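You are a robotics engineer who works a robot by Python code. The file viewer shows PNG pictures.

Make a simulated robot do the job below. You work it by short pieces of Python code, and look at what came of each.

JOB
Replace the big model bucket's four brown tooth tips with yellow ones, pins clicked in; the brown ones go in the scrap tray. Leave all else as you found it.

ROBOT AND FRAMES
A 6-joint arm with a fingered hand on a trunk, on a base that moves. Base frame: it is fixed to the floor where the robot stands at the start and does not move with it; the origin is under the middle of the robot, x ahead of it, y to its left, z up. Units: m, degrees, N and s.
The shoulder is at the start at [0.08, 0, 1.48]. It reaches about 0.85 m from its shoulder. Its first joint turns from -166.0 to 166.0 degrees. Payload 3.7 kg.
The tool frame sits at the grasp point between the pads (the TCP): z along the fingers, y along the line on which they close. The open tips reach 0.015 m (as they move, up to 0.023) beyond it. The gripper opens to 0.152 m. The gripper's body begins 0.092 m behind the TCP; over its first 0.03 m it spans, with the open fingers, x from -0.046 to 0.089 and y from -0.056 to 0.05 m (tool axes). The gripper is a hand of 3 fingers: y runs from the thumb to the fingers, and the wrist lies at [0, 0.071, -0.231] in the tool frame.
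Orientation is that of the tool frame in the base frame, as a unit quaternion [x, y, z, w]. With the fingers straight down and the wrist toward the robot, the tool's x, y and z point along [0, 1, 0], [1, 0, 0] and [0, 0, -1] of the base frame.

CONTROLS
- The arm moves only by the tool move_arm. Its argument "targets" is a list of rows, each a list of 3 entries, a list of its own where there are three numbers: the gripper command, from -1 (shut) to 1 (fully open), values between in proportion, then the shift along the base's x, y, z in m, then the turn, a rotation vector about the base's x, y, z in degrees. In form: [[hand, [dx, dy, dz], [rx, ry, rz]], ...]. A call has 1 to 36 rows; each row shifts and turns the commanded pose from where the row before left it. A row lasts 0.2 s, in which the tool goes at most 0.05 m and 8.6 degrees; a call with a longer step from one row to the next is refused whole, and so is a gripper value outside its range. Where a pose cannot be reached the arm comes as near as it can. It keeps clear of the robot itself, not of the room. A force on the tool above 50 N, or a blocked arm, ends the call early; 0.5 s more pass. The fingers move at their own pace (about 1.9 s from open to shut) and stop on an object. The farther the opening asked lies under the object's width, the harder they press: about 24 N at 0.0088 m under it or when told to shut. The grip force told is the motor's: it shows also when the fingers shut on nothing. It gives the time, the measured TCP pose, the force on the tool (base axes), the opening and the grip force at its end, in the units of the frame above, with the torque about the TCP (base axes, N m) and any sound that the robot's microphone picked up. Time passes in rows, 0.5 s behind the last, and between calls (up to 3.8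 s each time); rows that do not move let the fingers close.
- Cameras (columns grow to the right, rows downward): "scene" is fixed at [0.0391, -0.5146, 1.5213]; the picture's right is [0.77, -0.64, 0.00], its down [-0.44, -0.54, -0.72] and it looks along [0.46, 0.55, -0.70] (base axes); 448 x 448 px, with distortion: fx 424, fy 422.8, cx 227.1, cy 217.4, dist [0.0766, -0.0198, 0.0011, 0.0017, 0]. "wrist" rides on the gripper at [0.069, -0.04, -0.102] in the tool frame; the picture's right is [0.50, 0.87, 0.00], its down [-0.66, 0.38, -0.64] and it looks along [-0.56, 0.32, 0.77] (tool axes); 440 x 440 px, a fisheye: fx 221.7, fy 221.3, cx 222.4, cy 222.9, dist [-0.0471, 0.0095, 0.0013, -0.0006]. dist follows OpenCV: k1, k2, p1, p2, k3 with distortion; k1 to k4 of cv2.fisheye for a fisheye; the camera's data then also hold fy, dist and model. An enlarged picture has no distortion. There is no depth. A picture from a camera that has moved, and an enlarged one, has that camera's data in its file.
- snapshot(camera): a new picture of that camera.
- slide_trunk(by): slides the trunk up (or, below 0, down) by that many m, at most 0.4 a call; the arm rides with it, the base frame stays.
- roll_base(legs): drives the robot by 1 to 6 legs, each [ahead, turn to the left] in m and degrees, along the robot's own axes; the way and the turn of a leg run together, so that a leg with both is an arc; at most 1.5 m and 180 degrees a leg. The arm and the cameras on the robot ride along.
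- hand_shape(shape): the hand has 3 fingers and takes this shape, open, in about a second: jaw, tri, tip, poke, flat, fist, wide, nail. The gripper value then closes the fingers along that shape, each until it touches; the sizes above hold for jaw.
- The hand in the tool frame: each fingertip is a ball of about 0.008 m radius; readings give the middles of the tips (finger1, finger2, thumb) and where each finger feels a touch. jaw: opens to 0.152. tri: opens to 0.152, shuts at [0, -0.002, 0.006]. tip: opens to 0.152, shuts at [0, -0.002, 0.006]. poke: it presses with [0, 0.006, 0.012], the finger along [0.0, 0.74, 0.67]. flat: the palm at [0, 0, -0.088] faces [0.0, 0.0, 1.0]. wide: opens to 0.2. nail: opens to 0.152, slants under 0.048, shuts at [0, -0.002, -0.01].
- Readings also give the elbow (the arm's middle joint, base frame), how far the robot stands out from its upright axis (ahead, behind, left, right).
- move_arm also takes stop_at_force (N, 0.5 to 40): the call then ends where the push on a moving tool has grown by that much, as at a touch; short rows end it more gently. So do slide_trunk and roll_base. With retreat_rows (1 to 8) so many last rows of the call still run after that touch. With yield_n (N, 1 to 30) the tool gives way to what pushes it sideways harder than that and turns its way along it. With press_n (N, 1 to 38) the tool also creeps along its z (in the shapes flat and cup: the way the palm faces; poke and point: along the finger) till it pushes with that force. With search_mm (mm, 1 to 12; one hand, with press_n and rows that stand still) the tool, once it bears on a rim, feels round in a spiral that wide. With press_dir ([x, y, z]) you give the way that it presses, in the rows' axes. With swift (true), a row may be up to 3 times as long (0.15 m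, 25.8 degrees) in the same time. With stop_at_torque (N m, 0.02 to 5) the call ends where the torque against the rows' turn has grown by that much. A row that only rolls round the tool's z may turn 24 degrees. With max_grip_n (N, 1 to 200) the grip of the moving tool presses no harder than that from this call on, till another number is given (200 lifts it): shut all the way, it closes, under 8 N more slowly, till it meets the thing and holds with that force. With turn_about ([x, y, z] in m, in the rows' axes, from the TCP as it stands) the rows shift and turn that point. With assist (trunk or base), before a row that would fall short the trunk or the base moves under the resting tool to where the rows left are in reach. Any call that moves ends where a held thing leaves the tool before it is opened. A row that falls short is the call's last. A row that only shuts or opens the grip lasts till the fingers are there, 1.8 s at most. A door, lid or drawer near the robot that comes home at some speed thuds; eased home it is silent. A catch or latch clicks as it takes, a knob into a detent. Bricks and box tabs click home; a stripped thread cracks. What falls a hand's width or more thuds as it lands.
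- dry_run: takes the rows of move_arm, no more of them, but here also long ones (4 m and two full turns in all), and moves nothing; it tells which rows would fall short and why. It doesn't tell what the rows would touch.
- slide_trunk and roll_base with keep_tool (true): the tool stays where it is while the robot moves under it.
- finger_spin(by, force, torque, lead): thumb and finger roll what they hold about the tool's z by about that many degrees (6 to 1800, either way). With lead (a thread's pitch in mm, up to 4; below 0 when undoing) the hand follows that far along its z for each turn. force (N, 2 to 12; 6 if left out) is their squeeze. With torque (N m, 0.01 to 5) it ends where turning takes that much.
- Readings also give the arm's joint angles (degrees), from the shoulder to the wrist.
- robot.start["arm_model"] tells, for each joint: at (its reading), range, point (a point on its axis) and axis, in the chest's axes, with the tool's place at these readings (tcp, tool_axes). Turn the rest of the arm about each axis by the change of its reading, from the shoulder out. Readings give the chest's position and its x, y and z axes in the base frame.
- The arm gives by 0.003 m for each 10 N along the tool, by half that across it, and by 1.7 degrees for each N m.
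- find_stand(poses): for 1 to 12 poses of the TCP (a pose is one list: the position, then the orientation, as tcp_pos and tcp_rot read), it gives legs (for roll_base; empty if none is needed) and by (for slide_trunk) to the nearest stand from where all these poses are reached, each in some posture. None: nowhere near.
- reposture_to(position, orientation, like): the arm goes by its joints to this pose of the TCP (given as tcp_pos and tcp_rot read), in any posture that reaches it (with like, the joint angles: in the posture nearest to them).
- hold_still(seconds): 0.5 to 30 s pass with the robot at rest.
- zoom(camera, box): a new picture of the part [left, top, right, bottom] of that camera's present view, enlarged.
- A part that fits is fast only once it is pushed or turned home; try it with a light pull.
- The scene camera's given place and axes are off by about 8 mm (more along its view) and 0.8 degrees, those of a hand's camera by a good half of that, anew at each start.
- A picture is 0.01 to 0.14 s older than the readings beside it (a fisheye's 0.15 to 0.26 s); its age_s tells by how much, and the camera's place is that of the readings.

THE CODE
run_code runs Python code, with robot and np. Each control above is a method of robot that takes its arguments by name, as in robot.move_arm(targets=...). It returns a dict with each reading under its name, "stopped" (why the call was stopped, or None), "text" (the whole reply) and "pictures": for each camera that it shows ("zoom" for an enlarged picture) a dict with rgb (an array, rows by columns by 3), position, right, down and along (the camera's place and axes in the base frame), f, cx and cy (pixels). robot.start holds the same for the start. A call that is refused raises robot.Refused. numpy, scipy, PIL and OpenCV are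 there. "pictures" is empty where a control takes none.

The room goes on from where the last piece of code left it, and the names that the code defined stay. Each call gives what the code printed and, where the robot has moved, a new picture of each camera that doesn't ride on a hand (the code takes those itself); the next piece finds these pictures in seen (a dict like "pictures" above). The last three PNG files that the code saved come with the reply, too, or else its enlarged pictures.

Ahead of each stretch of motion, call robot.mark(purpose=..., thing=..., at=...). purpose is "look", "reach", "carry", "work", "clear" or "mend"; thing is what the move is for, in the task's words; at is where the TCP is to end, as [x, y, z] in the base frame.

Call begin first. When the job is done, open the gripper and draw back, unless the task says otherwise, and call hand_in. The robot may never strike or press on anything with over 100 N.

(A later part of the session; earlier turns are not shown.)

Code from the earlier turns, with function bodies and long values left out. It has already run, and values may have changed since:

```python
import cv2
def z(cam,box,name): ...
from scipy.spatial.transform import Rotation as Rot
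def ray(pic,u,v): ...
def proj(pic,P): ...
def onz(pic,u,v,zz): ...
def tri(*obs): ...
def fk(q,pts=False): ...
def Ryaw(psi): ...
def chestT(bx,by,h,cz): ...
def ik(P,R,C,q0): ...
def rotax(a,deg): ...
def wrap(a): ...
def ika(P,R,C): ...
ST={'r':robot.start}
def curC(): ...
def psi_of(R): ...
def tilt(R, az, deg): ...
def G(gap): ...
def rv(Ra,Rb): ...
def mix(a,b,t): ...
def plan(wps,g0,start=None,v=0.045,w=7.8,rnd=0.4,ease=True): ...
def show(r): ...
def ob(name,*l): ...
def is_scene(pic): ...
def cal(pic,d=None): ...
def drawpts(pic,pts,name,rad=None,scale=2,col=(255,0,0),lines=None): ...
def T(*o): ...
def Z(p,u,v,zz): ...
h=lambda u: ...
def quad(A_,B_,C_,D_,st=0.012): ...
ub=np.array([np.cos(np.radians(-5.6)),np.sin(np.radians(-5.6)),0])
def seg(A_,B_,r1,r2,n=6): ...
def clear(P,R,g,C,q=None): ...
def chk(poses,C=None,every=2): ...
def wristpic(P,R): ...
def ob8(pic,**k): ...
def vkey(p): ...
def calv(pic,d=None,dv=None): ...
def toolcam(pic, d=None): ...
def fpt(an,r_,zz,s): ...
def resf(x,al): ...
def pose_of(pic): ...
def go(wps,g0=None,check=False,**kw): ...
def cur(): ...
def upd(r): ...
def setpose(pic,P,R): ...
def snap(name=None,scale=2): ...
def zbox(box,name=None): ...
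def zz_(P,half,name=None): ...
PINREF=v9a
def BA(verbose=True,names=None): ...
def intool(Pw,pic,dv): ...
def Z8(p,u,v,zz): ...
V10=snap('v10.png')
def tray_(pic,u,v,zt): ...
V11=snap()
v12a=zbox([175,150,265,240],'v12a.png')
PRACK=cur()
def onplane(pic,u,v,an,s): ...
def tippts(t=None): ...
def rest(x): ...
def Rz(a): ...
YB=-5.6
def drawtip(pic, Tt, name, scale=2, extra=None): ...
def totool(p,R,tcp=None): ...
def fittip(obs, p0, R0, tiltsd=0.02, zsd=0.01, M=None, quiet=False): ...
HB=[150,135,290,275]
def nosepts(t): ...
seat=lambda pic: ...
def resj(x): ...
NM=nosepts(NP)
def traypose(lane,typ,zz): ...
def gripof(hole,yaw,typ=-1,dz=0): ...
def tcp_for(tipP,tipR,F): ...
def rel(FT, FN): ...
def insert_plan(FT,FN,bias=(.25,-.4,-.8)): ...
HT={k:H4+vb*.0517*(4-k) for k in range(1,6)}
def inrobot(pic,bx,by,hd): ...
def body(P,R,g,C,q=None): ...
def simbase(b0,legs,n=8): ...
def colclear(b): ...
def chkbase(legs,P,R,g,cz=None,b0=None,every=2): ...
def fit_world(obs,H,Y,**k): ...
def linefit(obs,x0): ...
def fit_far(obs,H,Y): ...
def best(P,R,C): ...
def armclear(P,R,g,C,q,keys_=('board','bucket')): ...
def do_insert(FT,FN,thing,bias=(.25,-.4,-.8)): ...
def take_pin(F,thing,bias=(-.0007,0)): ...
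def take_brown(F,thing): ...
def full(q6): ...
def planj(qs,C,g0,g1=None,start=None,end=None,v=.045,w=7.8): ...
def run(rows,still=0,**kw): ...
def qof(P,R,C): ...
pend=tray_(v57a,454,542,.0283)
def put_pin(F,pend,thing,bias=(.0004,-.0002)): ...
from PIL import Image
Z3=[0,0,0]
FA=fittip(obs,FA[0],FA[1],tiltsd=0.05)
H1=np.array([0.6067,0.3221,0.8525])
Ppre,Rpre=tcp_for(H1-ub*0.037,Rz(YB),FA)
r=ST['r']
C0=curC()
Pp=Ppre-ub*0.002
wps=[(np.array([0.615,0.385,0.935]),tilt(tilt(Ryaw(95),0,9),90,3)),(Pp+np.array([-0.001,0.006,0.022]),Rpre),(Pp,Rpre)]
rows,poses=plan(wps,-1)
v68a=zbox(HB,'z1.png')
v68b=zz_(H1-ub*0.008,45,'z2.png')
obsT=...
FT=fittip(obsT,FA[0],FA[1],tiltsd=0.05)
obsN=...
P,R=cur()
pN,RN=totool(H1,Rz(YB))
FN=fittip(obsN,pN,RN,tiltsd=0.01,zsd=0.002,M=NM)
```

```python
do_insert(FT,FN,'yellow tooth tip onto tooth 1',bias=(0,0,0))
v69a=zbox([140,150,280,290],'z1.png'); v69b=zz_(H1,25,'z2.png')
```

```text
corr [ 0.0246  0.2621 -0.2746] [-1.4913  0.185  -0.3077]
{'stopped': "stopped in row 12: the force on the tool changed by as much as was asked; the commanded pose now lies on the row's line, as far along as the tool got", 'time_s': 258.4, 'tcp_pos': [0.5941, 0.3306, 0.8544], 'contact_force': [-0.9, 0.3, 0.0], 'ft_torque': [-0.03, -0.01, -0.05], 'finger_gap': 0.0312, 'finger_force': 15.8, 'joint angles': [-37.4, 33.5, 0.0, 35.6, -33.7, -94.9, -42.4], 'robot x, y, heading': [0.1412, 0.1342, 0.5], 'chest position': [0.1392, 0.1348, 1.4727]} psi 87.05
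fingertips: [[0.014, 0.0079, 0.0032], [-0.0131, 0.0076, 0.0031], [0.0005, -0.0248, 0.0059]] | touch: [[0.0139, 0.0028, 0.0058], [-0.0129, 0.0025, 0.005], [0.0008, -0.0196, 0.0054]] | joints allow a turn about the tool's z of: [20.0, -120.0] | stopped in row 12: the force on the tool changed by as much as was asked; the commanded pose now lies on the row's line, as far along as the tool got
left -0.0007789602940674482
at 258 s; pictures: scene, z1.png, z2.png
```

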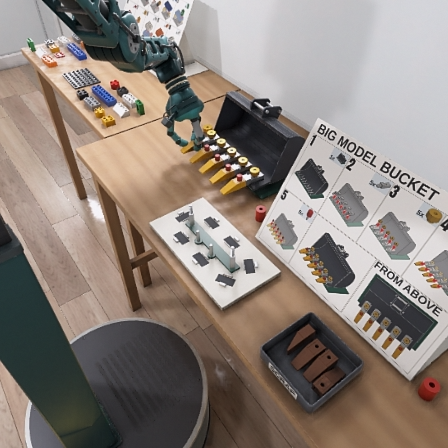

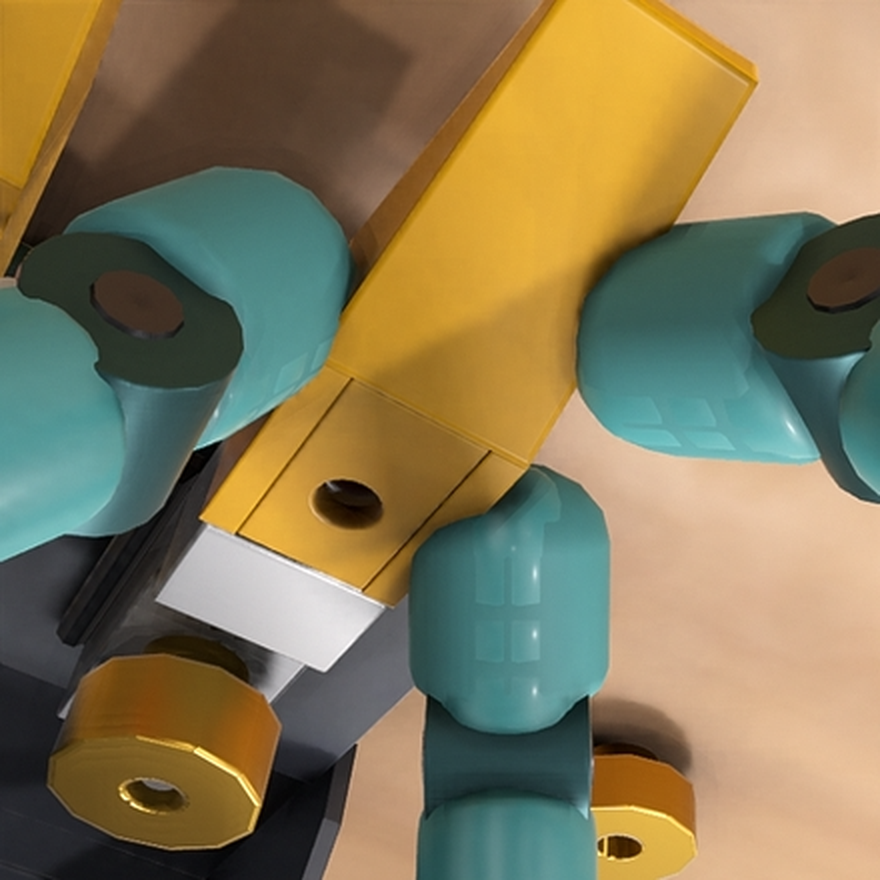

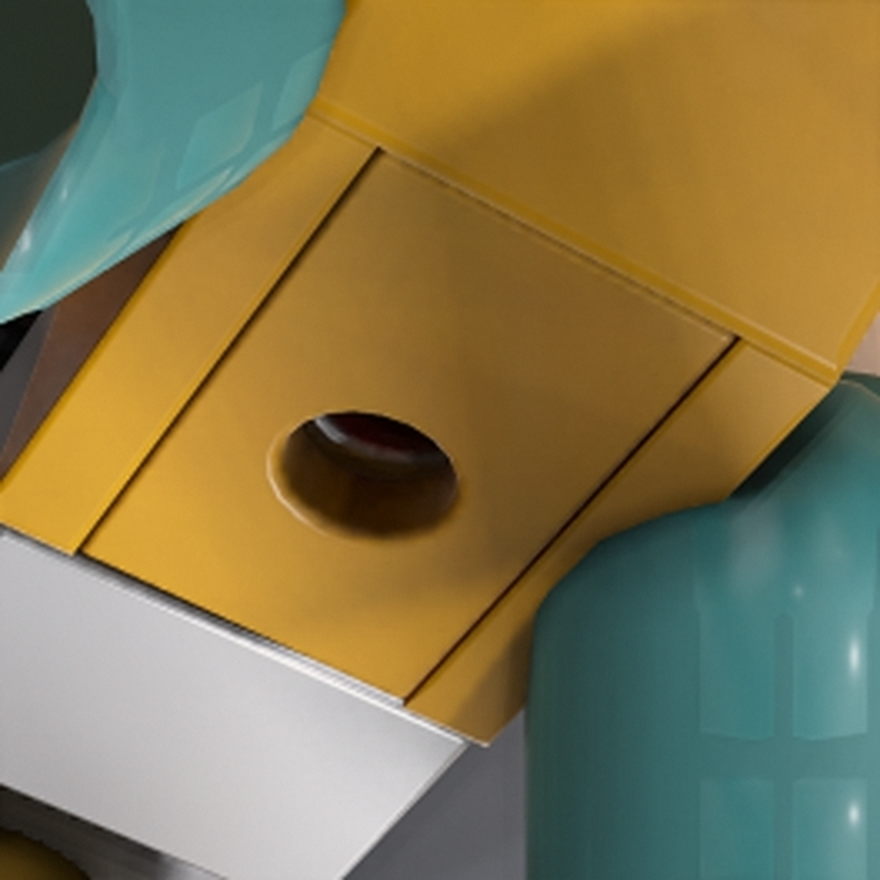

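```python
for nm,fn in [('V10','a.png'),('V11','b.png'),('v12a','c.png')]:
    Image.fromarray(globals()[nm]['rgb']).resize((880,880),Image.LANCZOS).save(fn)
print(V10['position'],V11['position'],v12a['position'])
P,R=cur(); print('hole now',P+R@FT[0])
b0=tuple(ST['r']['robot x, y, heading'])
PR=np.array([0.4323,-0.586,0.8352])
res=[]
for h1 in [-70,-75,-80,-85,-90]:
  for d in [0.18,0.21,0.24]:
    for h2 in [0,15,25,35,45]:
      bs=simbase(b0,[[0,h1],[d,h2]])
      cl=min(min(colclear(b)) for b in bs)
      b=bs[-1]
      if cl<0.025: continue
      for cz in [1.33,1.36,1.39,1.42]:
        C=chestT(b[0],b[1],b[2],cz)
        out=[]
        for P_,psi in [(PR,-170),(PR+[0,0,0.08],-170),(HT[1]+[0,0,0.016],-100),(HT[1]+[0,0,0.07],-100)]:
            try:
                s,D=best(P_,Ryaw(psi),C); out.append((s[0],D,s[1][0]))
            except Exception as e: out.append((-99,9,0))
        out=np.array(out)
        if out[:,0].min()>8 and out[:,1].max()<0.592: res.append((h1,d,h2,cz,np.round(b,3).tolist(),round(cl,3),out[:,0].min().round(0),out[:,1].round(3).tolist(),out[2,2].round(0)))
for x in res[:60]: print(x)
```

```text
-0.6574  0.9684] [ 0.4841 -0.6501  0.9531] [ 0.4837 -0.6468  0.9367]
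hole now [0.6096 0.3202 0.8529]
(-70, 0.18, 0, 1.33, [0.204, -0.034, -69.5], np.float64(0.03), np.float64(13.0), [0.571, 0.539, 0.562, 0.542], np.float64(-114.0))
(-70, 0.18, 0, 1.36, [0.204, -0.034, -69.5], np.float64(0.03), np.float64(18.0), [0.585, 0.549, 0.575, 0.553], np.float64(-114.0))
(-70, 0.18, 15, 1.33, [0.225, -0.024, -54.5], np.float64(0.037), np.float64(12.0), [0.58, 0.549, 0.524, 0.503], np.float64(-101.0))
(-70, 0.21, 25, 1.36, [0.255, -0.041, -44.5], np.float64(0.029), np.float64(12.0), [0.584, 0.548, 0.52, 0.495], np.float64(-95.0))
(-70, 0.21, 35, 1.33, [0.269, -0.029, -34.5], np.float64(0.038), np.float64(9.0), [0.588, 0.556, 0.478, 0.454], np.float64(-86.0))
(-75, 0.18, 0, 1.33, [0.189, -0.039, -74.5], np.float64(0.036), np.float64(15.0), [0.57, 0.538, 0.581, 0.562], np.float64(-118.0))
(-75, 0.18, 15, 1.33, [0.211, -0.031, -59.5], np.float64(0.041), np.float64(13.0), [0.575, 0.543, 0.544, 0.523], np.float64(-105.0))
(-75, 0.18, 15, 1.36, [0.211, -0.031, -59.5], np.float64(0.041), np.float64(17.0), [0.589, 0.554, 0.557, 0.534], np.float64(-105.0))
(-75, 0.18, 25, 1.33, [0.225, -0.023, -49.5], np.float64(0.048), np.float64(12.0), [0.584, 0.553, 0.518, 0.496], np.float64(-96.0))
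(-75, 0.21, 15, 1.33, [0.223, -0.059, -59.5], np.float64(0.028), np.float64(8.0), [0.549, 0.515, 0.555, 0.535], np.float64(-108.0))
(-75, 0.21, 15, 1.36, [0.223, -0.059, -59.5], np.float64(0.028), np.float64(12.0), [0.564, 0.527, 0.568, 0.545], np.float64(-108.0))
(-75, 0.21, 15, 1.39, [0.223, -0.059, -59.5], np.float64(0.028), np.float64(17.0), [0.58, 0.539, 0.582, 0.557], np.float64(-108.0))
(-75, 0.21, 25, 1.36, [0.239, -0.05, -49.5], np.float64(0.033), np.float64(12.0), [0.574, 0.537, 0.541, 0.517], np.float64(-99.0))
(-75, 0.21, 25, 1.39, [0.239, -0.05, -49.5], np.float64(0.033), np.float64(16.0), [0.59, 0.55, 0.556, 0.53], np.float64(-99.0))
(-75, 0.21, 35, 1.36, [0.254, -0.039, -39.5], np.float64(0.041), np.float64(12.0), [0.589, 0.553, 0.514, 0.488], np.float64(-90.0))
(-75, 0.24, 45, 1.36, [0.285, -0.05, -29.5], np.float64(0.032), np.float64(9.0), [0.588, 0.552, 0.493, 0.467], np.float64(-84.0))
(-80, 0.18, 15, 1.33, [0.197, -0.037, -64.5], np.float64(0.046), np.float64(14.0), [0.572, 0.539, 0.563, 0.543], np.float64(-109.0))
(-80, 0.18, 15, 1.36, [0.197, -0.037, -64.5], np.float64(0.046), np.float64(18.0), [0.586, 0.55, 0.576, 0.553], np.float64(-109.0))
(-80, 0.18, 25, 1.33, [0.211, -0.03, -54.5], np.float64(0.052), np.float64(13.0), [0.578, 0.546, 0.537, 0.516], np.float64(-100.0))
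(-80, 0.18, 35, 1.33, [0.224, -0.022, -44.5], np.float64(0.06), np.float64(13.0), [0.589, 0.557, 0.511, 0.489], np.float64(-91.0))
(-80, 0.21, 15, 1.33, [0.206, -0.065, -64.5], np.float64(0.035), np.float64(10.0), [0.545, 0.511, 0.576, 0.556], np.float64(-112.0))
(-80, 0.21, 15, 1.36, [0.206, -0.065, -64.5], np.float64(0.035), np.float64(14.0), [0.56, 0.523, 0.588, 0.566], np.float64(-112.0))
(-80, 0.21, 25, 1.33, [0.223, -0.058, -54.5], np.float64(0.039), np.float64(8.0), [0.552, 0.518, 0.548, 0.528], np.float64(-103.0))
(-80, 0.21, 25, 1.36, [0.223, -0.058, -54.5], np.float64(0.039), np.float64(12.0), [0.567, 0.53, 0.562, 0.539], np.float64(-103.0))
(-80, 0.21, 25, 1.39, [0.223, -0.058, -54.5], np.float64(0.039), np.float64(17.0), [0.583, 0.543, 0.576, 0.551], np.float64(-103.0))
(-80, 0.21, 35, 1.36, [0.238, -0.048, -44.5], np.float64(0.045), np.float64(12.0), [0.579, 0.542, 0.534, 0.51], np.float64(-94.0))
(-80, 0.21, 45, 1.33, [0.253, -0.037, -34.5], np.float64(0.053), np.float64(9.0), [0.581, 0.549, 0.492, 0.469], np.float64(-85.0))
(-80, 0.24, 25, 1.36, [0.234, -0.085, -54.5], np.float64(0.026), np.float64(9.0), [0.542, 0.503, 0.574, 0.551], np.float64(-106.0))
(-80, 0.24, 25, 1.39, [0.234, -0.085, -54.5], np.float64(0.026), np.float64(13.0), [0.559, 0.517, 0.588, 0.563], np.float64(-106.0))
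(-80, 0.24, 35, 1.39, [0.252, -0.074, -44.5], np.float64(0.029), np.float64(12.0), [0.572, 0.53, 0.56, 0.534], np.float64(-98.0))
(-80, 0.24, 35, 1.42, [0.252, -0.074, -44.5], np.float64(0.029), np.float64(17.0), [0.589, 0.545, 0.576, 0.548], np.float64(-98.0))
(-80, 0.24, 45, 1.36, [0.269, -0.062, -34.5], np.float64(0.036), np.float64(8.0), [0.573, 0.536, 0.515, 0.49], np.float64(-88.0))
(-80, 0.24, 45, 1.39, [0.269, -0.062, -34.5], np.float64(0.036), np.float64(13.0), [0.589, 0.549, 0.531, 0.504], np.float64(-88.0))
(-85, 0.18, 15, 1.33, [0.182, -0.041, -69.5], np.float64(0.052), np.float64(15.0), [0.571, 0.539, 0.581, 0.562], np.float64(-113.0))
(-85, 0.18, 25, 1.33, [0.196, -0.036, -59.5], np.float64(0.056), np.float64(14.0), [0.574, 0.542, 0.556, 0.536], np.float64(-104.0))
(-85, 0.18, 25, 1.36, [0.196, -0.036, -59.5], np.float64(0.056), np.float64(18.0), [0.588, 0.553, 0.569, 0.547], np.float64(-104.0))
(-85, 0.18, 35, 1.33, [0.21, -0.029, -49.5], np.float64(0.063), np.float64(13.0), [0.582, 0.55, 0.531, 0.509], np.float64(-95.0))
(-85, 0.21, 25, 1.33, [0.206, -0.064, -59.5], np.float64(0.045), np.float64(9.0), [0.548, 0.514, 0.569, 0.549], np.float64(-107.0))
(-85, 0.21, 25, 1.36, [0.206, -0.064, -59.5], np.float64(0.045), np.float64(14.0), [0.563, 0.525, 0.582, 0.56], np.float64(-107.0))
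(-85, 0.21, 35, 1.33, [0.222, -0.056, -49.5], np.float64(0.05), np.float64(8.0), [0.556, 0.523, 0.542, 0.521], np.float64(-98.0))
(-85, 0.21, 35, 1.36, [0.222, -0.056, -49.5], np.float64(0.05), np.float64(13.0), [0.571, 0.534, 0.555, 0.532], np.float64(-98.0))
(-85, 0.21, 35, 1.39, [0.222, -0.056, -49.5], np.float64(0.05), np.float64(17.0), [0.587, 0.547, 0.57, 0.544], np.float64(-98.0))
(-85, 0.21, 45, 1.33, [0.237, -0.047, -39.5], np.float64(0.057), np.float64(8.0), [0.57, 0.537, 0.514, 0.492], np.float64(-89.0))
(-85, 0.21, 45, 1.36, [0.237, -0.047, -39.5], np.float64(0.057), np.float64(13.0), [0.584, 0.548, 0.528, 0.503], np.float64(-89.0))
(-85, 0.24, 35, 1.36, [0.234, -0.083, -49.5], np.float64(0.037), np.float64(9.0), [0.546, 0.508, 0.567, 0.544], np.float64(-101.0))
(-85, 0.24, 35, 1.39, [0.234, -0.083, -49.5], np.float64(0.037), np.float64(13.0), [0.563, 0.521, 0.581, 0.556], np.float64(-101.0))
(-85, 0.24, 45, 1.36, [0.251, -0.072, -39.5], np.float64(0.042), np.float64(8.0), [0.561, 0.523, 0.538, 0.514], np.float64(-92.0))
(-85, 0.24, 45, 1.39, [0.251, -0.072, -39.5], np.float64(0.042), np.float64(13.0), [0.577, 0.536, 0.553, 0.527], np.float64(-92.0))
(-90, 0.18, 25, 1.33, [0.181, -0.04, -64.5], np.float64(0.061), np.float64(15.0), [0.573, 0.54, 0.575, 0.555], np.float64(-108.0))
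(-90, 0.18, 25, 1.36, [0.181, -0.04, -64.5], np.float64(0.061), np.float64(19.0), [0.587, 0.551, 0.588, 0.566], np.float64(-108.0))
(-90, 0.18, 35, 1.33, [0.196, -0.034, -54.5], np.float64(0.066), np.float64(14.0), [0.577, 0.545, 0.55, 0.529], np.float64(-99.0))
(-90, 0.18, 35, 1.36, [0.196, -0.034, -54.5], np.float64(0.066), np.float64(18.0), [0.591, 0.556, 0.563, 0.54], np.float64(-99.0))
(-90, 0.18, 45, 1.33, [0.21, -0.027, -44.5], np.float64(0.073), np.float64(13.0), [0.587, 0.555, 0.524, 0.502], np.float64(-90.0))
(-90, 0.21, 25, 1.33, [0.188, -0.069, -64.5], np.float64(0.053), np.float64(11.0), [0.546, 0.512, 0.589, 0.57], np.float64(-111.0))
(-90, 0.21, 35, 1.33, [0.205, -0.062, -54.5], np.float64(0.056), np.float64(9.0), [0.551, 0.517, 0.562, 0.542], np.float64(-102.0))
(-90, 0.21, 35, 1.36, [0.205, -0.062, -54.5], np.float64(0.056), np.float64(14.0), [0.566, 0.529, 0.575, 0.553], np.float64(-102.0))
(-90, 0.21, 35, 1.39, [0.205, -0.062, -54.5], np.float64(0.056), np.float64(18.0), [0.582, 0.542, 0.589, 0.565], np.float64(-102.0))
(-90, 0.21, 45, 1.33, [0.221, -0.054, -44.5], np.float64(0.061), np.float64(9.0), [0.561, 0.528, 0.534, 0.513], np.float64(-93.0))
(-90, 0.21, 45, 1.36, [0.221, -0.054, -44.5], np.float64(0.061), np.float64(13.0), [0.576, 0.539, 0.548, 0.525], np.float64(-93.0))
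(-90, 0.21, 45, 1.39, [0.221, -0.054, -44.5], np.float64(0.061), np.float64(18.0), [0.592, 0.552, 0.563, 0.537], np.float64(-93.0))
at 258 s; pictures: a.png, b.png, c.png
```

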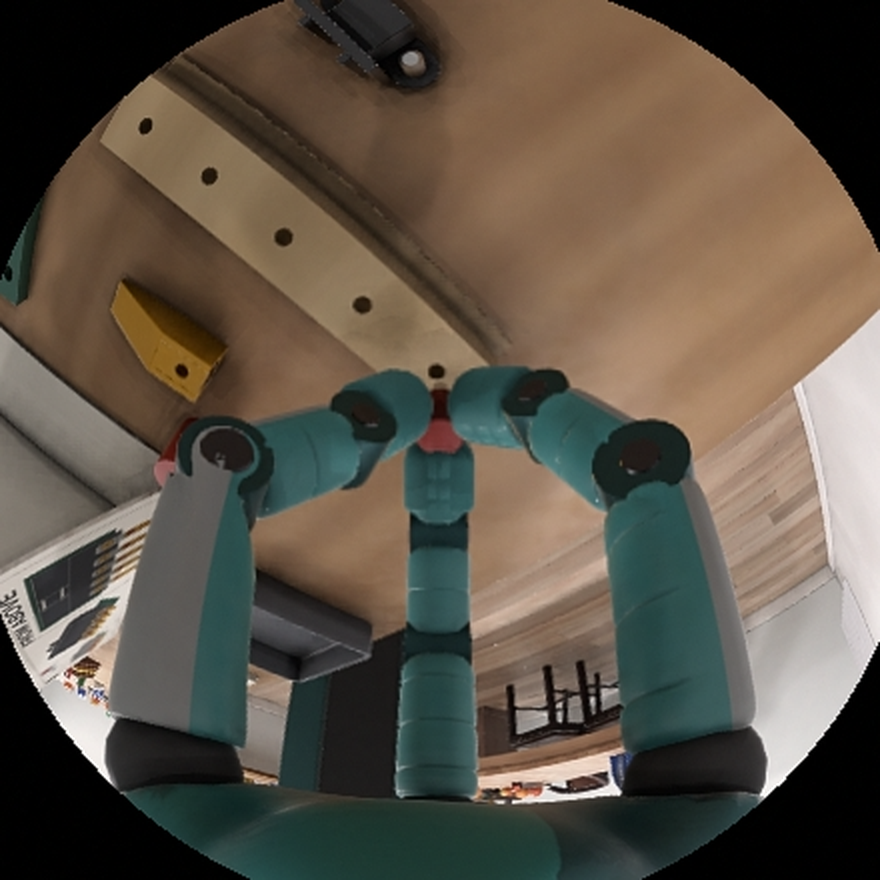

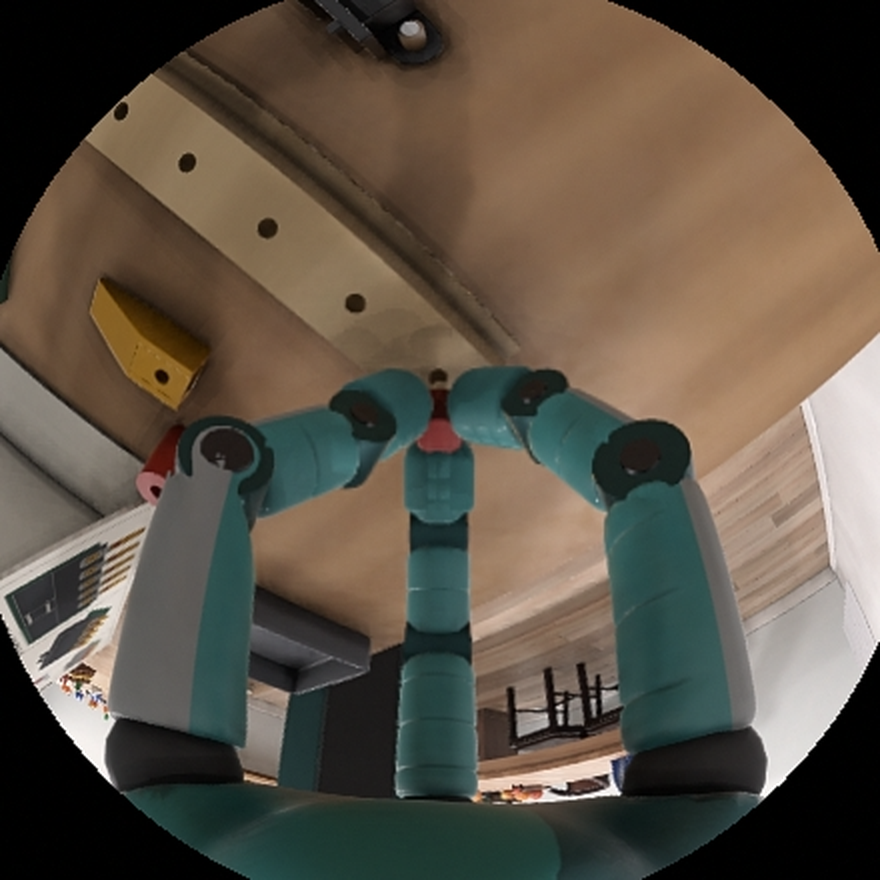

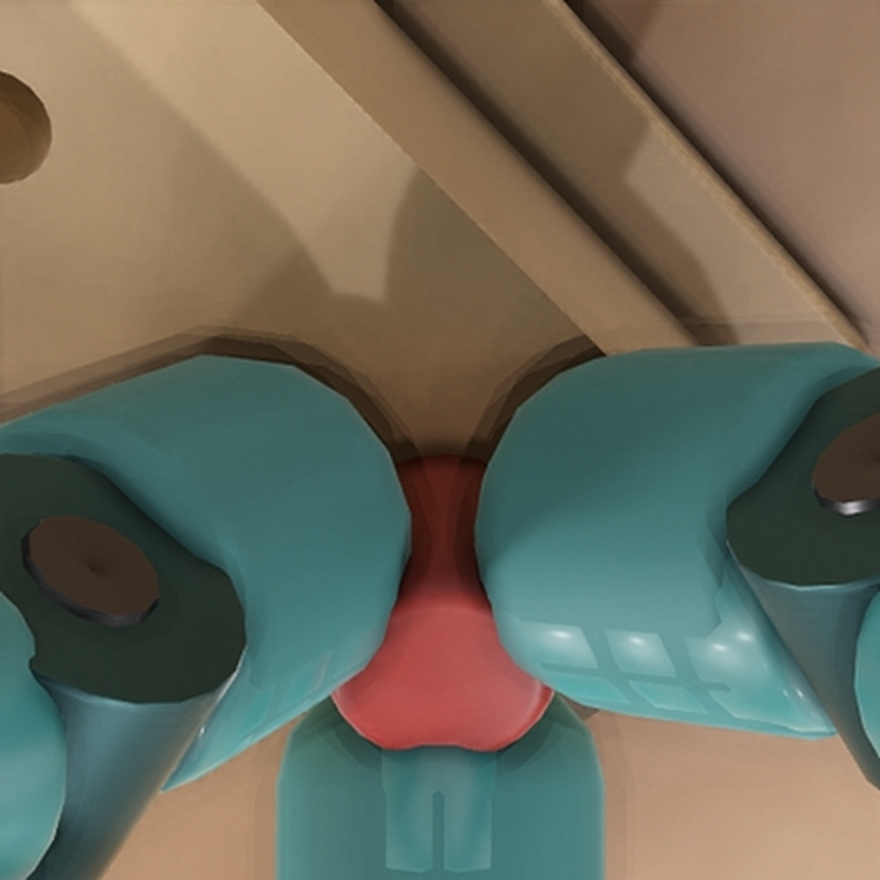

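```python
H1s=np.array([0.6096,0.3202,0.8529])
C0=curC(); P0,R0=cur()
Pt=np.array([0.455,0.01,0.985]); Rt=Ryaw(105)
wps=[(P0+np.array([-0.004,0.0005,0.045]),tilt(R0,20,2),G(.042)),(np.array([0.53,0.2,0.94]),tilt(Ryaw(97),10,8),G(.035)),(Pt,Rt,G(.025))]
rows,poses=plan(wps,G(.042)); print(len(rows)); chk(poses,C0,1)
legsP=[[0,-82],[0.23,35]]
chkbase(legsP,Pt,Rt,G(.025))
bP=simbase(b0,legsP)[-1]; print(bP)
for cz in [1.40,1.42]:
  C=chestT(bP[0],bP[1],bP[2],cz)
  for P_,psi in [(PR,70),(PR+[0,0,0.08],70),(H1s+[0,0,0.016],210),(H1s+[0,0,0.07],210)]:
    s,D=best(P_,Ryaw(psi),C); print(cz,s[0].round(0),s[1].round(0),round(D,3),clear(P_,Ryaw(psi),G(.02),C))
```

```text
11
0 [0.592 0.331 0.877] psi 87 D 0.577 (13, [-38, 29, 50, -35, -102, -47]) [(0.046, 'bucket', 'finger'), (0.109, 'small', 'finger')]
1 [0.58  0.31  0.906] psi 89 D 0.537 (6, [-36, 21, 70, -37, -109, -56]) [(0.073, 'bucket', 'finger'), (0.143, 'small', 'finger')]
2 [0.564 0.273 0.917] psi 91 D 0.498 (4, [-34, 13, 84, -40, -111, -65]) [(0.101, 'bucket', 'finger'), (0.171, 'stand', 'cam')]
3 [0.547 0.237 0.929] psi 94 D 0.462 (5, [-30, 7, 95, -41, -110, -73]) [(0.118, 'bucket', 'finger'), (0.151, 'stand', 'cam')]
4 [0.531 0.2   0.939] psi 97 D 0.43 (7, [-25, 1, 104, -42, -108, -81]) [(0.134, 'bucket', 'finger'), (0.136, 'stand', 'finger')]
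5 [0.515 0.162 0.949] psi 99 D 0.404 (9, [-19, -3, 111, -42, -106, -90]) [(0.111, 'stand', 'finger'), (0.149, 'bucket', 'finger')]
6 [0.5   0.124 0.958] psi 100 D 0.383 (12, [-12, -6, 117, -41, -103, -99]) [(0.09, 'stand', 'finger'), (0.133, 'board', 'finger')]
7 [0.485 0.086 0.967] psi 102 D 0.365 (15, [-4, -9, 121, -40, -100, -108]) [(0.085, 'stand', 'finger'), (0.125, 'board', 'finger')]
8 [0.47  0.048 0.976] psi 103 D 0.351 (19, [5, -10, 124, -37, -96, -118]) [(0.097, 'stand', 'finger'), (0.125, 'board', 'finger')]
9 [0.459 0.021 0.982] psi 105 D 0.344 (21, [12, -10, 126, -35, -94, -126]) [(0.1, 'stand', 'finger'), (0.128, 'board', 'finger')]
10 [0.455 0.01  0.985] psi 105 D 0.342 (21, [15, -10, 126, -34, -93, -129]) [(0.103, 'stand', 'finger'), (0.131, 'board', 'finger')]
q [  15.  -10.  127.  -34.  -93. -129.]
[0.141 0.134 0.5  ] (np.float64(0.227), np.float64(0.122)) [0.455 0.01  0.985] 105 [(0.103, 'stand', 'finger'), (0.131, 'board', 'finger')]
[  0.141   0.134 -20.   ] (np.float64(0.207), np.float64(0.122)) [ 0.392 -0.092  0.985] 85 [(0.1, 'stand', 'finger'), (0.164, 'board', 'finger')]
[  0.141   0.134 -40.5  ] (np.float64(0.16), np.float64(0.122)) [ 0.297 -0.165  0.985] 64 [(0.173, 'stand', 'finger'), (0.239, 'board', 'finger')]
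[  0.141   0.134 -61.   ] (np.float64(0.117), np.float64(0.122)) [ 0.182 -0.201  0.985] 44 [(0.275, 'stand', 'finger'), (0.338, 'board', 'finger')]
[  0.141   0.134 -81.5  ] (np.float64(0.083), np.float64(0.122)) [ 0.062 -0.194  0.985] 23 [(0.295, 'stand', 'fore'), (0.426, 'board', 'fore')]
[  0.154   0.078 -72.75 ] (np.float64(0.08), np.float64(0.165)) [ 0.126 -0.258  0.985] 32 [(0.278, 'stand', 'fore'), (0.388, 'board', 'finger')]
[  0.175   0.025 -64.   ] (np.float64(0.072), np.float64(0.204)) [ 0.198 -0.312  0.985] 41 [(0.259, 'stand', 'fore'), (0.32, 'board', 'finger')]
[  0.204  -0.025 -55.25 ] (np.float64(0.057), np.float64(0.24)) [ 0.278 -0.354  0.985] 49 [(0.244, 'stand', 'fore'), (0.248, 'board', 'finger')]
[  0.24   -0.069 -46.5  ] (np.float64(0.037), np.float64(0.273)) [ 0.364 -0.384  0.985] 58 [(0.172, 'board', 'finger'), (0.193, 'small', 'finger')]
(np.float64(0.24048912836710168), np.float64(-0.06937288131812844), -46.5)
1.4 42.0 [  21.   22.    0.   68.  -29.  -62. -130.] 0.54 [(0.106, 'small', 'finger'), (0.129, 'board', 'palm')]
1.4 33.0 [  21.   23.    0.   85.  -26.  -77. -139.] 0.494 [(0.137, 'small', 'finger'), (0.151, 'board', 'finger')]
1.4 28.0 [-105.   35.    0.   54.  -22.  -55. -144.] 0.57 [(0.016, 'bucket', 'cam'), (0.102, 'small', 'finger')]
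1.4 23.0 [-105.   34.    0.   67.  -20.  -66. -149.] 0.543 [(0.051, 'bucket', 'cam'), (0.137, 'small', 'finger')]
1.42 44.0 [  21.   23.    0.   63.  -31.  -58. -128.] 0.552 [(0.106, 'small', 'finger'), (0.129, 'board', 'palm')]
1.42 35.0 [  21.   22.    0.   82.  -27.  -74. -137.] 0.505 [(0.137, 'small', 'finger'), (0.151, 'board', 'finger')]
1.42 30.0 [-105.   36.    0.   48.  -24.  -50. -142.] 0.58 [(0.016, 'bucket', 'cam'), (0.102, 'small', 'finger')]
1.42 24.0 [-105.   34.    0.   63.  -20.  -62. -148.] 0.552 [(0.051, 'bucket', 'cam'), (0.137, 'small', 'finger')]
at 258 s; pictures: none, as the robot has not moved
```

```python
robot.mark(purpose='clear',thing='yellow tooth tip on tooth 1',at=(P0+np.array([0,0,0.05])).round(4).tolist())
upd(robot.move_arm(targets=[[G(.042),(-ub*0.0006).tolist(),Z3],[G(.042),Z3,Z3],[G(.042),[0,0,0.02],Z3]],max_grip_n=200)); ST['g']=G(.042); show(ST['r'])
v70a=zz_(H1s,45,'z1.png')
```

```text
{'stopped': None, 'time_s': 260.3, 'tcp_pos': [0.5943, 0.3325, 0.8753], 'contact_force': [0.4, 0.3, 0.6], 'ft_torque': [0.01, -0.03, 0.05], 'finger_gap': 0.0413, 'finger_force': 0.0, 'joint angles': [-37.4, 30.6, 0.0, 46.1, -34.3, -101.2, -46.7], 'robot x, y, heading': [0.1412, 0.1342, 0.5], 'chest position': [0.1395, 0.1338, 1.4726]} psi 87.05
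fingertips: [[0.0246, 0.0144, 0.0058], [-0.0253, 0.0135, 0.006], [0.0002, -0.0292, 0.0054]] | joints allow a turn about the tool's z of: [230.0, -110.0]
at 260 s; pictures: scene, z1.png
```

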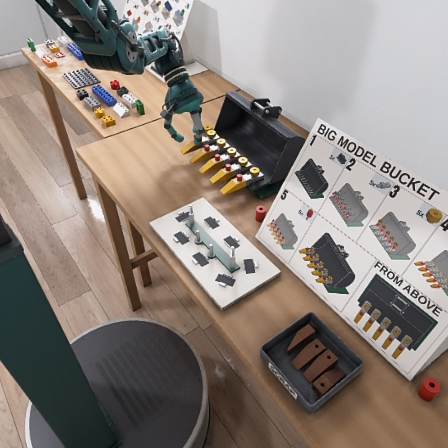

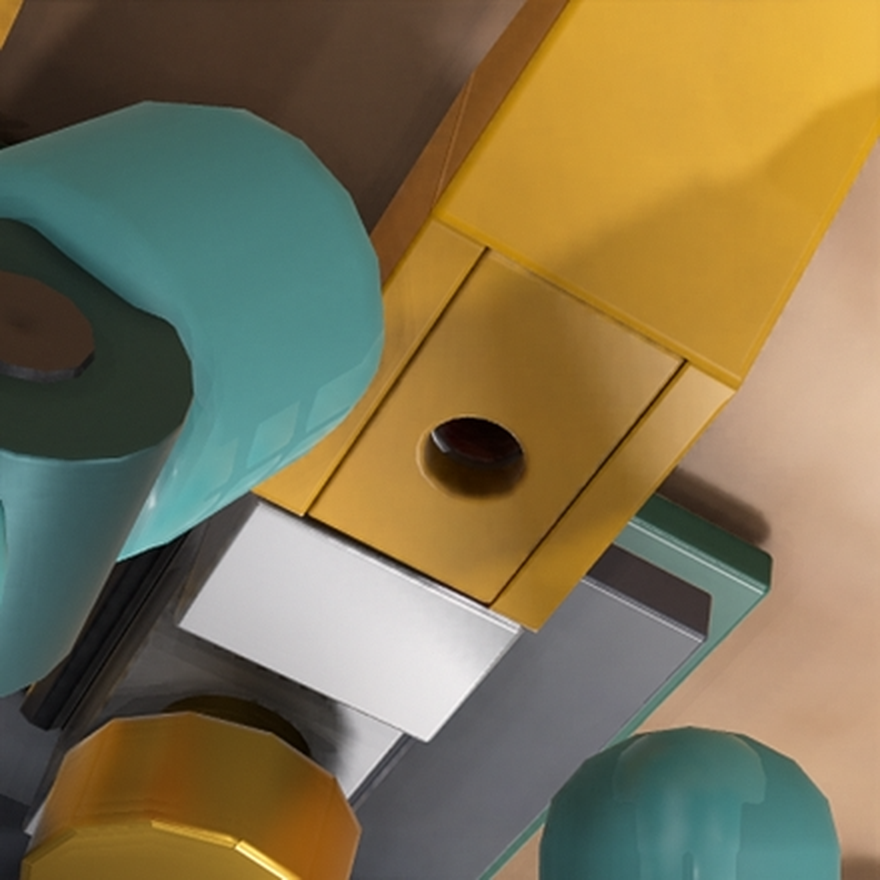

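```python
robot.mark(purpose='reach',thing='pin in the rack',at=PR.round(4).tolist())
P0,R0=cur()
wps=[(P0+np.array([-0.005,-0.002,0.03]),tilt(R0,20,2),G(.042)),(np.array([0.53,0.2,0.94]),tilt(Ryaw(97),10,8),G(.035)),(Pt,Rt,G(.025))]
go(wps)
if not ST['r']['stopped']:
    upd(robot.roll_base(legs=legsP)); show(ST['r'])
if not ST['r']['stopped']:
    upd(robot.slide_trunk(by=-0.06)); show(ST['r'])
    print(colclear(ST['r']['robot x, y, heading']))
    C0=curC()
    wps=[(PR+np.array([-0.008,0.025,0.07]),Ryaw(68)),(PR+np.array([0,0,0.03]),Ryaw(70))]
    rows,poses=plan(wps,ST['g']); chk(poses,C0,1)
    V71=snap('w.png')
```

```text
{'stopped': None, 'time_s': 262.6, 'tcp_pos': [0.4566, 0.0103, 0.9844], 'contact_force': [0.0, 0.0, 0.9], 'ft_torque': [-0.04, 0.01, -0.01], 'finger_gap': 0.0255, 'finger_force': 0.1, 'joint angles': [15.4, -10.4, 0.0, 126.9, -33.5, -92.8, -128.5], 'robot x, y, heading': [0.1412, 0.1342, 0.5], 'chest position': [0.1399, 0.1343, 1.4725]} psi 104.82
fingertips: [[0.0171, 0.0096, 0.0052], [-0.0187, 0.0099, 0.0061], [0.0, -0.0214, 0.006]] | joints allow a turn about the tool's z of: [30.0, -40.0]
rest [0.4566 0.0103 0.9844] [ 0.19 -0.55 -0.18]
{'stopped': None, 'time_s': 268.3, 'tcp_pos': [0.359, -0.3844, 0.9841], 'contact_force': [-0.4, 0.0, 0.3], 'ft_torque': [-0.01, -0.01, -0.03], 'finger_gap': 0.0255, 'finger_force': 0.1, 'joint angles': [15.0, -10.6, 0.0, 126.8, -33.9, -92.5, -128.6], 'robot x, y, heading': [0.2374, -0.072, -47.1], 'chest position': [0.2351, -0.0697, 1.4725]} psi 57.84
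fingertips: [[0.0171, 0.0096, 0.0052], [-0.0187, 0.0099, 0.0061], [0.0, -0.0214, 0.006]]
{'stopped': None, 'time_s': 269.6, 'tcp_pos': [0.3594, -0.3861, 0.9248], 'contact_force': [-0.6, 0.0, 0.0], 'ft_torque': [-0.02, 0.04, 0.05], 'finger_gap': 0.0255, 'finger_force': 0.0, 'joint angles': [15.0, -10.5, 0.0, 126.8, -33.9, -92.6, -128.7], 'robot x, y, heading': [0.2373, -0.0719, -47.1], 'chest position': [0.237, -0.0688, 1.4127]} psi 57.84
fingertips: [[0.0171, 0.0096, 0.0052], [-0.0187, 0.0099, 0.0061], [0.0, -0.0214, 0.006]]
(np.float64(0.039), np.float64(0.276))
0 [ 0.367 -0.408  0.922] psi 59 D 0.357 (24, [16, -7, 123, -33, -91, -130]) [(0.137, 'board', 'finger'), (0.142, 'small', 'finger')]
1 [ 0.382 -0.447  0.918] psi 61 D 0.388 (27, [17, -1, 115, -32, -88, -132]) [(0.117, 'small', 'finger'), (0.121, 'board', 'finger')]
2 [ 0.396 -0.486  0.914] psi 64 D 0.421 (30, [18, 6, 107, -30, -85, -134]) [(0.103, 'small', 'finger'), (0.114, 'board', 'finger')]
3 [ 0.411 -0.525  0.909] psi 66 D 0.455 (34, [19, 12, 97, -29, -81, -135]) [(0.103, 'small', 'finger'), (0.119, 'board', 'finger')]
4 [ 0.425 -0.563  0.899] psi 68 D 0.492 (37, [20, 18, 86, -28, -75, -135]) [(0.113, 'small', 'finger'), (0.132, 'board', 'finger')]
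5 [ 0.43  -0.579  0.876] psi 69 D 0.519 (39, [20, 21, 77, -28, -69, -133]) [(0.114, 'small', 'finger'), (0.137, 'board', 'finger')]
6 [ 0.432 -0.586  0.865] psi 70 D 0.531 (40, [20, 22, 72, -29, -66, -132]) [(0.115, 'small', 'finger'), (0.139, 'board', 'finger')]
at 270 s; pictures: scene, w.png
```

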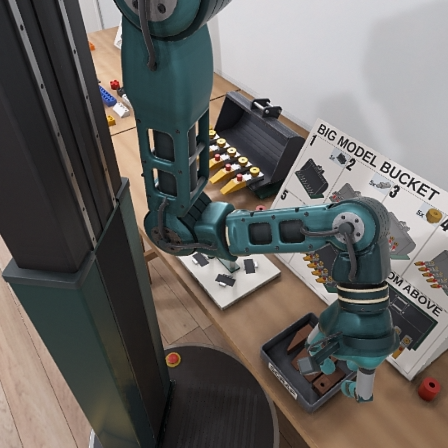

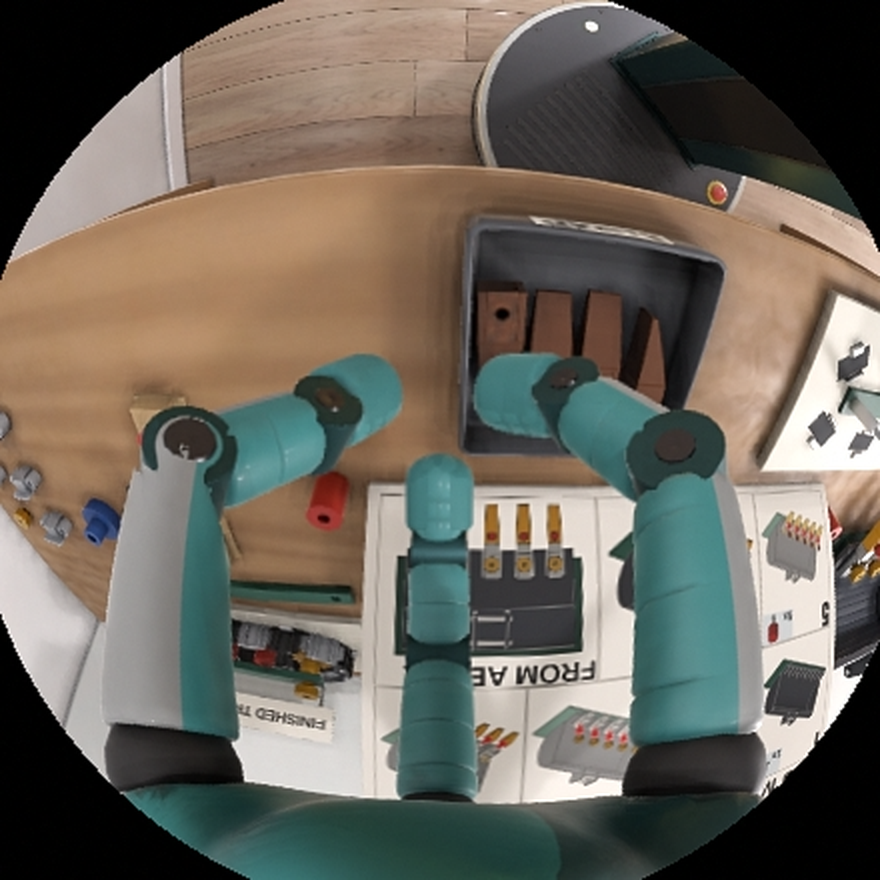

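```python
go(wps,still=2)
V72=snap('w.png'); v72a=zbox([175,140,265,230],'z1.png')
```

```text
{'stopped': None, 'time_s': 271.5, 'tcp_pos': [0.4329, -0.5862, 0.8659], 'contact_force': [-0.5, -0.3, 0.4], 'ft_torque': [0.01, -0.01, 0.03], 'finger_gap': 0.0255, 'finger_force': 0.1, 'joint angles': [20.2, 22.3, 0.0, 72.4, -28.7, -66.2, -132.0], 'robot x, y, heading': [0.2373, -0.0719, -47.1], 'chest position': [0.2372, -0.0689, 1.4128]} psi 69.85
mean force: [-0.21, -0.58, -0.03] | fingertips: [[0.0182, 0.0094, 0.0058], [-0.0187, 0.0099, 0.0061], [0.0, -0.0214, 0.006]] | joints allow a turn about the tool's z of: [80.0, -30.0]
rest [ 0.4329 -0.5862  0.8659] [ 0.11 -0.02 -0.15]
at 272 s; pictures: scene, w.png, z1.png
```

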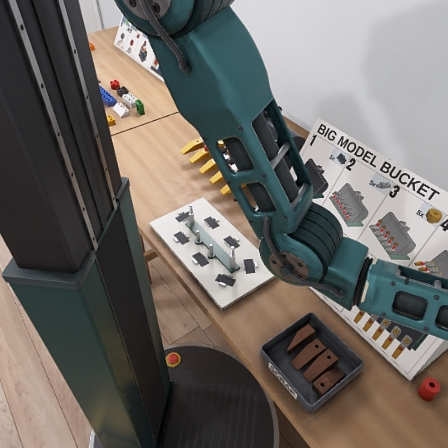

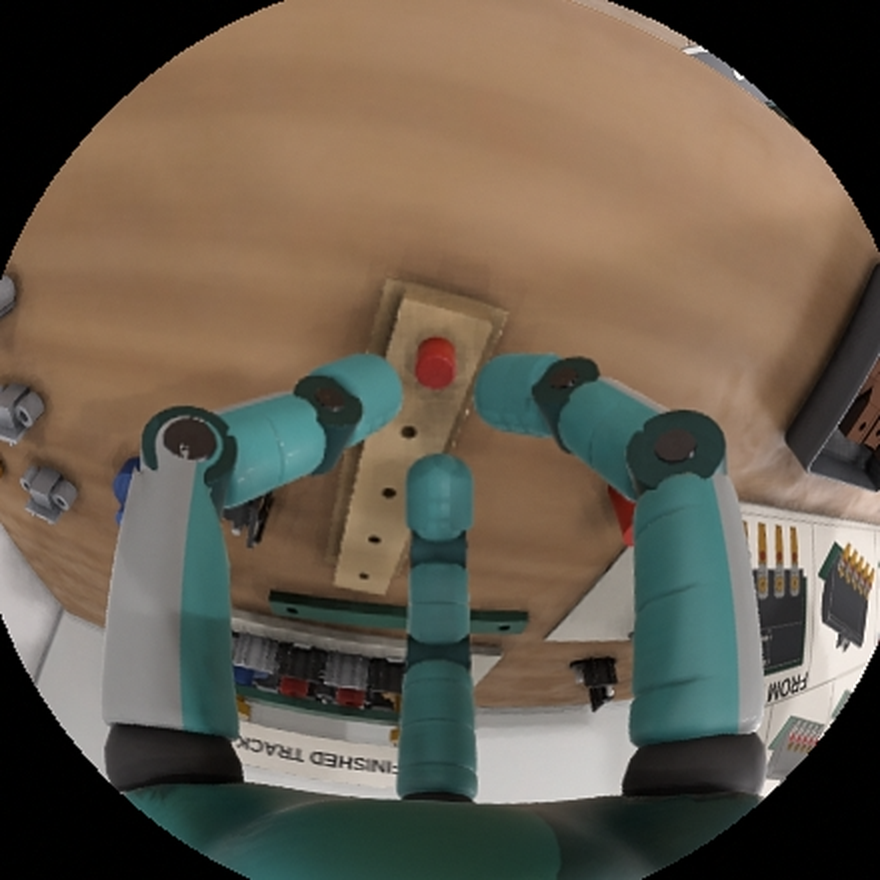

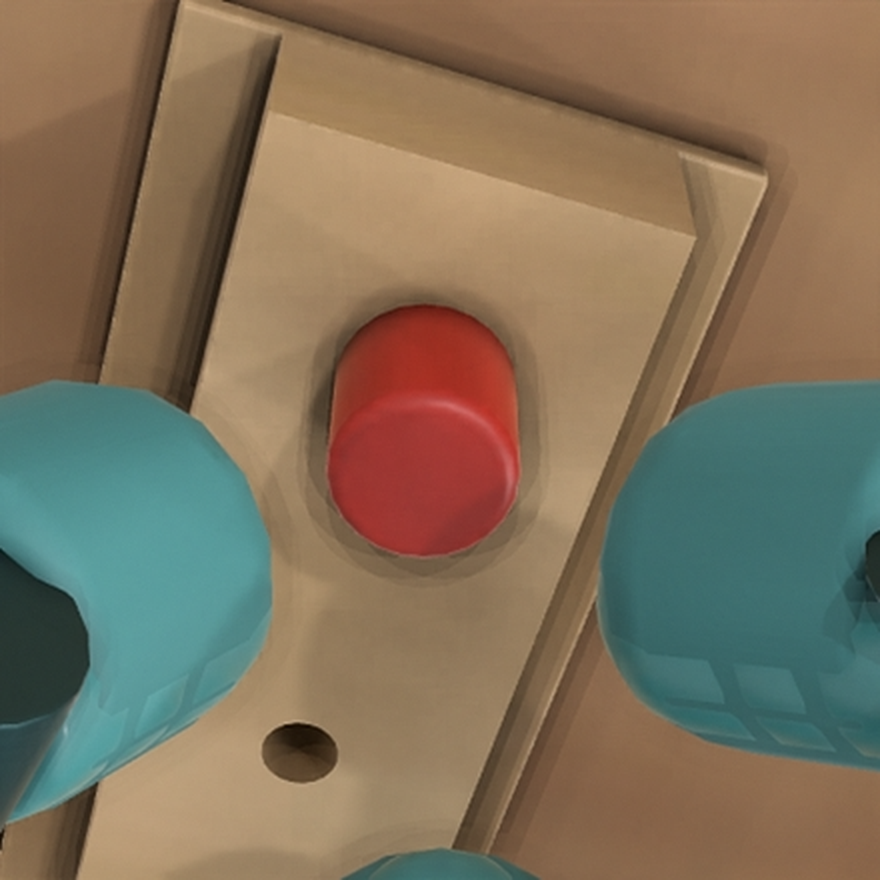

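```python
P,R=cur()
zt0=P[2]-0.8325
c=tray_(v72a,424,474,zt0); print('tool',c,'world',P+R@c, 'dia',np.linalg.norm(tray_(v72a,327,470,zt0)-tray_(v72a,521,474,zt0)))
print('hole2',Z8(v72a,300,752,0.819), 'rack w',np.linalg.norm(Z8(v72a,268,113,0.819)-Z8(v72a,696,238,0.819)))
print('earlier pin', PRACK[0]+PRACK[1]@np.array([0,-0.004,0]), pend)
print(PINREF)
import dis,io,contextlib
s=io.StringIO()
with contextlib.redirect_stdout(s): dis.dis(take_pin)
print(' '.join(l.split('(')[-1].rstrip(')') if '(' in l else '' for l in s.getvalue().splitlines())[:2500])
s=io.StringIO()
with contextlib.redirect_stdout(s): dis.dis(put_pin)
print(' '.join(l.split('(')[-1].rstrip(')') if '(' in l else '' for l in s.getvalue().splitlines())[:3500])
```

```text
tool [ 0.0021 -0.0029  0.0334] world [ 0.43   -0.5881  0.8325] dia 0.013700477324353057
hole2 [ 0.4673 -0.5931  0.819 ] rack w 0.03160661963252727
earlier pin [ 0.4362 -0.5853  0.8345] [0.0011 0.0002 0.0283]
{'position': array([0.6651, 0.2008, 1.0059]), 'right': array([ 0.411 , -0.9116,  0.0036]), 'down': array([-0.6982, -0.3123,  0.6442]), 'along': array([-0.5861, -0.2673, -0.7649]), 'f': 1017.2, 'cx': 242.1, 'cy': 373.2, 'age_s': 0.223, 'rgb': array([[[245, 191,  73],
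        [222, 167,  51],
        [193, 139,  37],
        ...,
        [198, 152,  55],
        [200, 155,  59],
        [203, 159,  65]],

       [[237, 183,  63],
        [213, 158,  46],
        [183, 130,  35],
        ...,
        [204, 162,  74],
        [205, 165,  81],
        [204, 166,  86]],

       [[223, 167,  48],
        [200, 146,  39],
        [167, 116,  30],
        ...,
        [201, 169, 104],
        [169, 140,  83],
        [132, 106,  53]],

       ...,

       [[ 89, 136, 137],
        [ 91, 138, 140],
        [ 89, 136, 137],
        ...,
        [163, 126,  91],
        [165, 127,  92],
        [165, 128,  91]],

       [[ 90, 137, 138],
        [ 90, 137, 138],
        [ 90, 137, 138],
        ...,
        [162, 124,  90],
        [165, 127,  92],
        [165, 127,  91]],

       [[ 92, 139, 139],
        [ 91, 138, 139],
        [ 90, 137, 138],
        ...,
        [161, 123,  89],
        [163, 124,  90],
        [165, 127,  92]]], shape=(440, 440, 3), dtype=uint8), 'tcp': (array([0.5921, 0.1675, 0.9041]), array([[ 0.995 , -0.0998, -0.0002],
       [-0.0998, -0.995 , -0.004 ],
       [ 0.0002,  0.004 , -1.    ]]))}
  cur + NULL   P, R F 0  0  bias 0  + F 0  1  bias 1  + y, x  go + NULL P, R x, y 0.004  @ + R  P, R x, y F 0  2  0.0166 -  @ + R   0.005 2 'v', 'stop_at_force'  r  upd + NULL robot move_arm + NULL|self -1 0 0 r 'stopped'   to L1 0.0005 to L2 0   0, 0, 0   -1  0, 0, 0   0, 0, 0    'targets',   r -1 ST 'g'  show + NULL r    0.006 r 'finger_gap'    < to L3 0.013 < to L5 to L4  None '-,' r 'text'  split + NULL|self 'touch:'  -1  split + NULL|self '\n'  0   to L6 None  cur + NULL   P, R robot mark + NULL|self 'work' thing, P  0, 0, 0.024  + tolist + NULL|self  'purpose', 'thing', 'at'    upd + NULL robot move_arm + NULL|self -1  0,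 0, 0.002   0, 0, 0    2 * -1  0, 0, 0.005   0, 0, 0    4 * + 25 'targets', 'stop_at_force'   r show + NULL r   r 
  F 0  None 2  pend None 2  - bias - off print + NULL 'off' off 1000 *    cur + NULL   P, R P, R off 0  off 1  F 0  2  0.0162 -  @ + Pe  robot mark + NULL|self 'work' thing, Pe tolist + NULL|self  'purpose', 'thing', 'at'    F 0  2  0.0162 - 0.005 + 0.005 - 0.01 - n  -1 R, off 0  off 1  0.005  @ tolist + NULL|self   0, 0, 0    -1 R 0 0 n 5 /  @ tolist + NULL|self   0, 0, 0    5 * + -1 R  0, 0, 0.002  @ tolist + NULL|self   0, 0, 0    5 * + rows  upd + NULL robot move_arm + NULL|self rows 14 'targets', 'stop_at_force'   r show + NULL r   print + NULL 'left' cur + NULL  0  2  Pe 2  -    'snap' r 'text'   to L1 'click' r 'text'   to L1 False  max + NULL r 'contact_force'  2  0  f, f 2.3 + 0.00052 * up  upd + NULL robot move_arm + NULL|self 0.4, 0.3, 0.15, 0.08, 0.07  k     to L4 k -1 0 0 up, k *   0, 0, 0    to L3    k -1  0, 0, 0   0, 0, 0    3 * + 'targets',   r show + NULL r    'pop' r 'text'     to L6  r 'mean force'  2  -1.2 <       k
at 272 s; pictures: none, as the robot has not moved
```

```python
for nm,ztop in [('v24a',0.866),('v40a',0.866),('v56a',0.866),('v72a',0.8325)]:
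    pic=globals()[nm]; im=np.array(Image.fromarray(pic['rgb']).resize((880,880),Image.LANCZOS)).astype(int)
    m=((im[...,0]>1.9*im[...,1])&(im[...,0]>1.7*im[...,2])&(im[...,0]>90)).astype(np.uint8)
    n_,lab,st_,ce=cv2.connectedComponentsWithStats(m)
    k=1+np.argmin([np.linalg.norm(ce[i]-[440,440])+(1e4 if st_[i,4]<3000 else 0) for i in range(1,n_)])
    ys,xs=np.nonzero(lab==k)
    l=xs.min(); r_=xs.max(); vl=ys[xs<=l+1].mean(); vr=ys[xs>=r_-1].mean()
    print(nm,pic['tcp'][0],(l,vl,r_,vr),np.linalg.norm(Z8(pic,l,vl,ztop)-Z8(pic,r_,vr,ztop)).round(5))
```

```text
v24a [0.5863 0.1156 0.885 ] (np.int64(346), np.float64(487.0344827586207), np.int64(527), np.float64(388.4736842105263)) 0.01368
v40a [0.6017 0.2698 0.8839] (np.int64(331), np.float64(451.7142857142857), np.int64(523), np.float64(409.75)) 0.01247
v56a [0.6088 0.3209 0.885 ] (np.int64(342), np.float64(488.2), np.int64(554), np.float64(486.54545454545456)) 0.01377
v72a [ 0.4329 -0.5862  0.8659] (np.int64(328), np.float64(466.7111111111111), np.int64(518), np.float64(462.3859649122807)) 0.01339
at 272 s; pictures: none, as the robot has not moved
```

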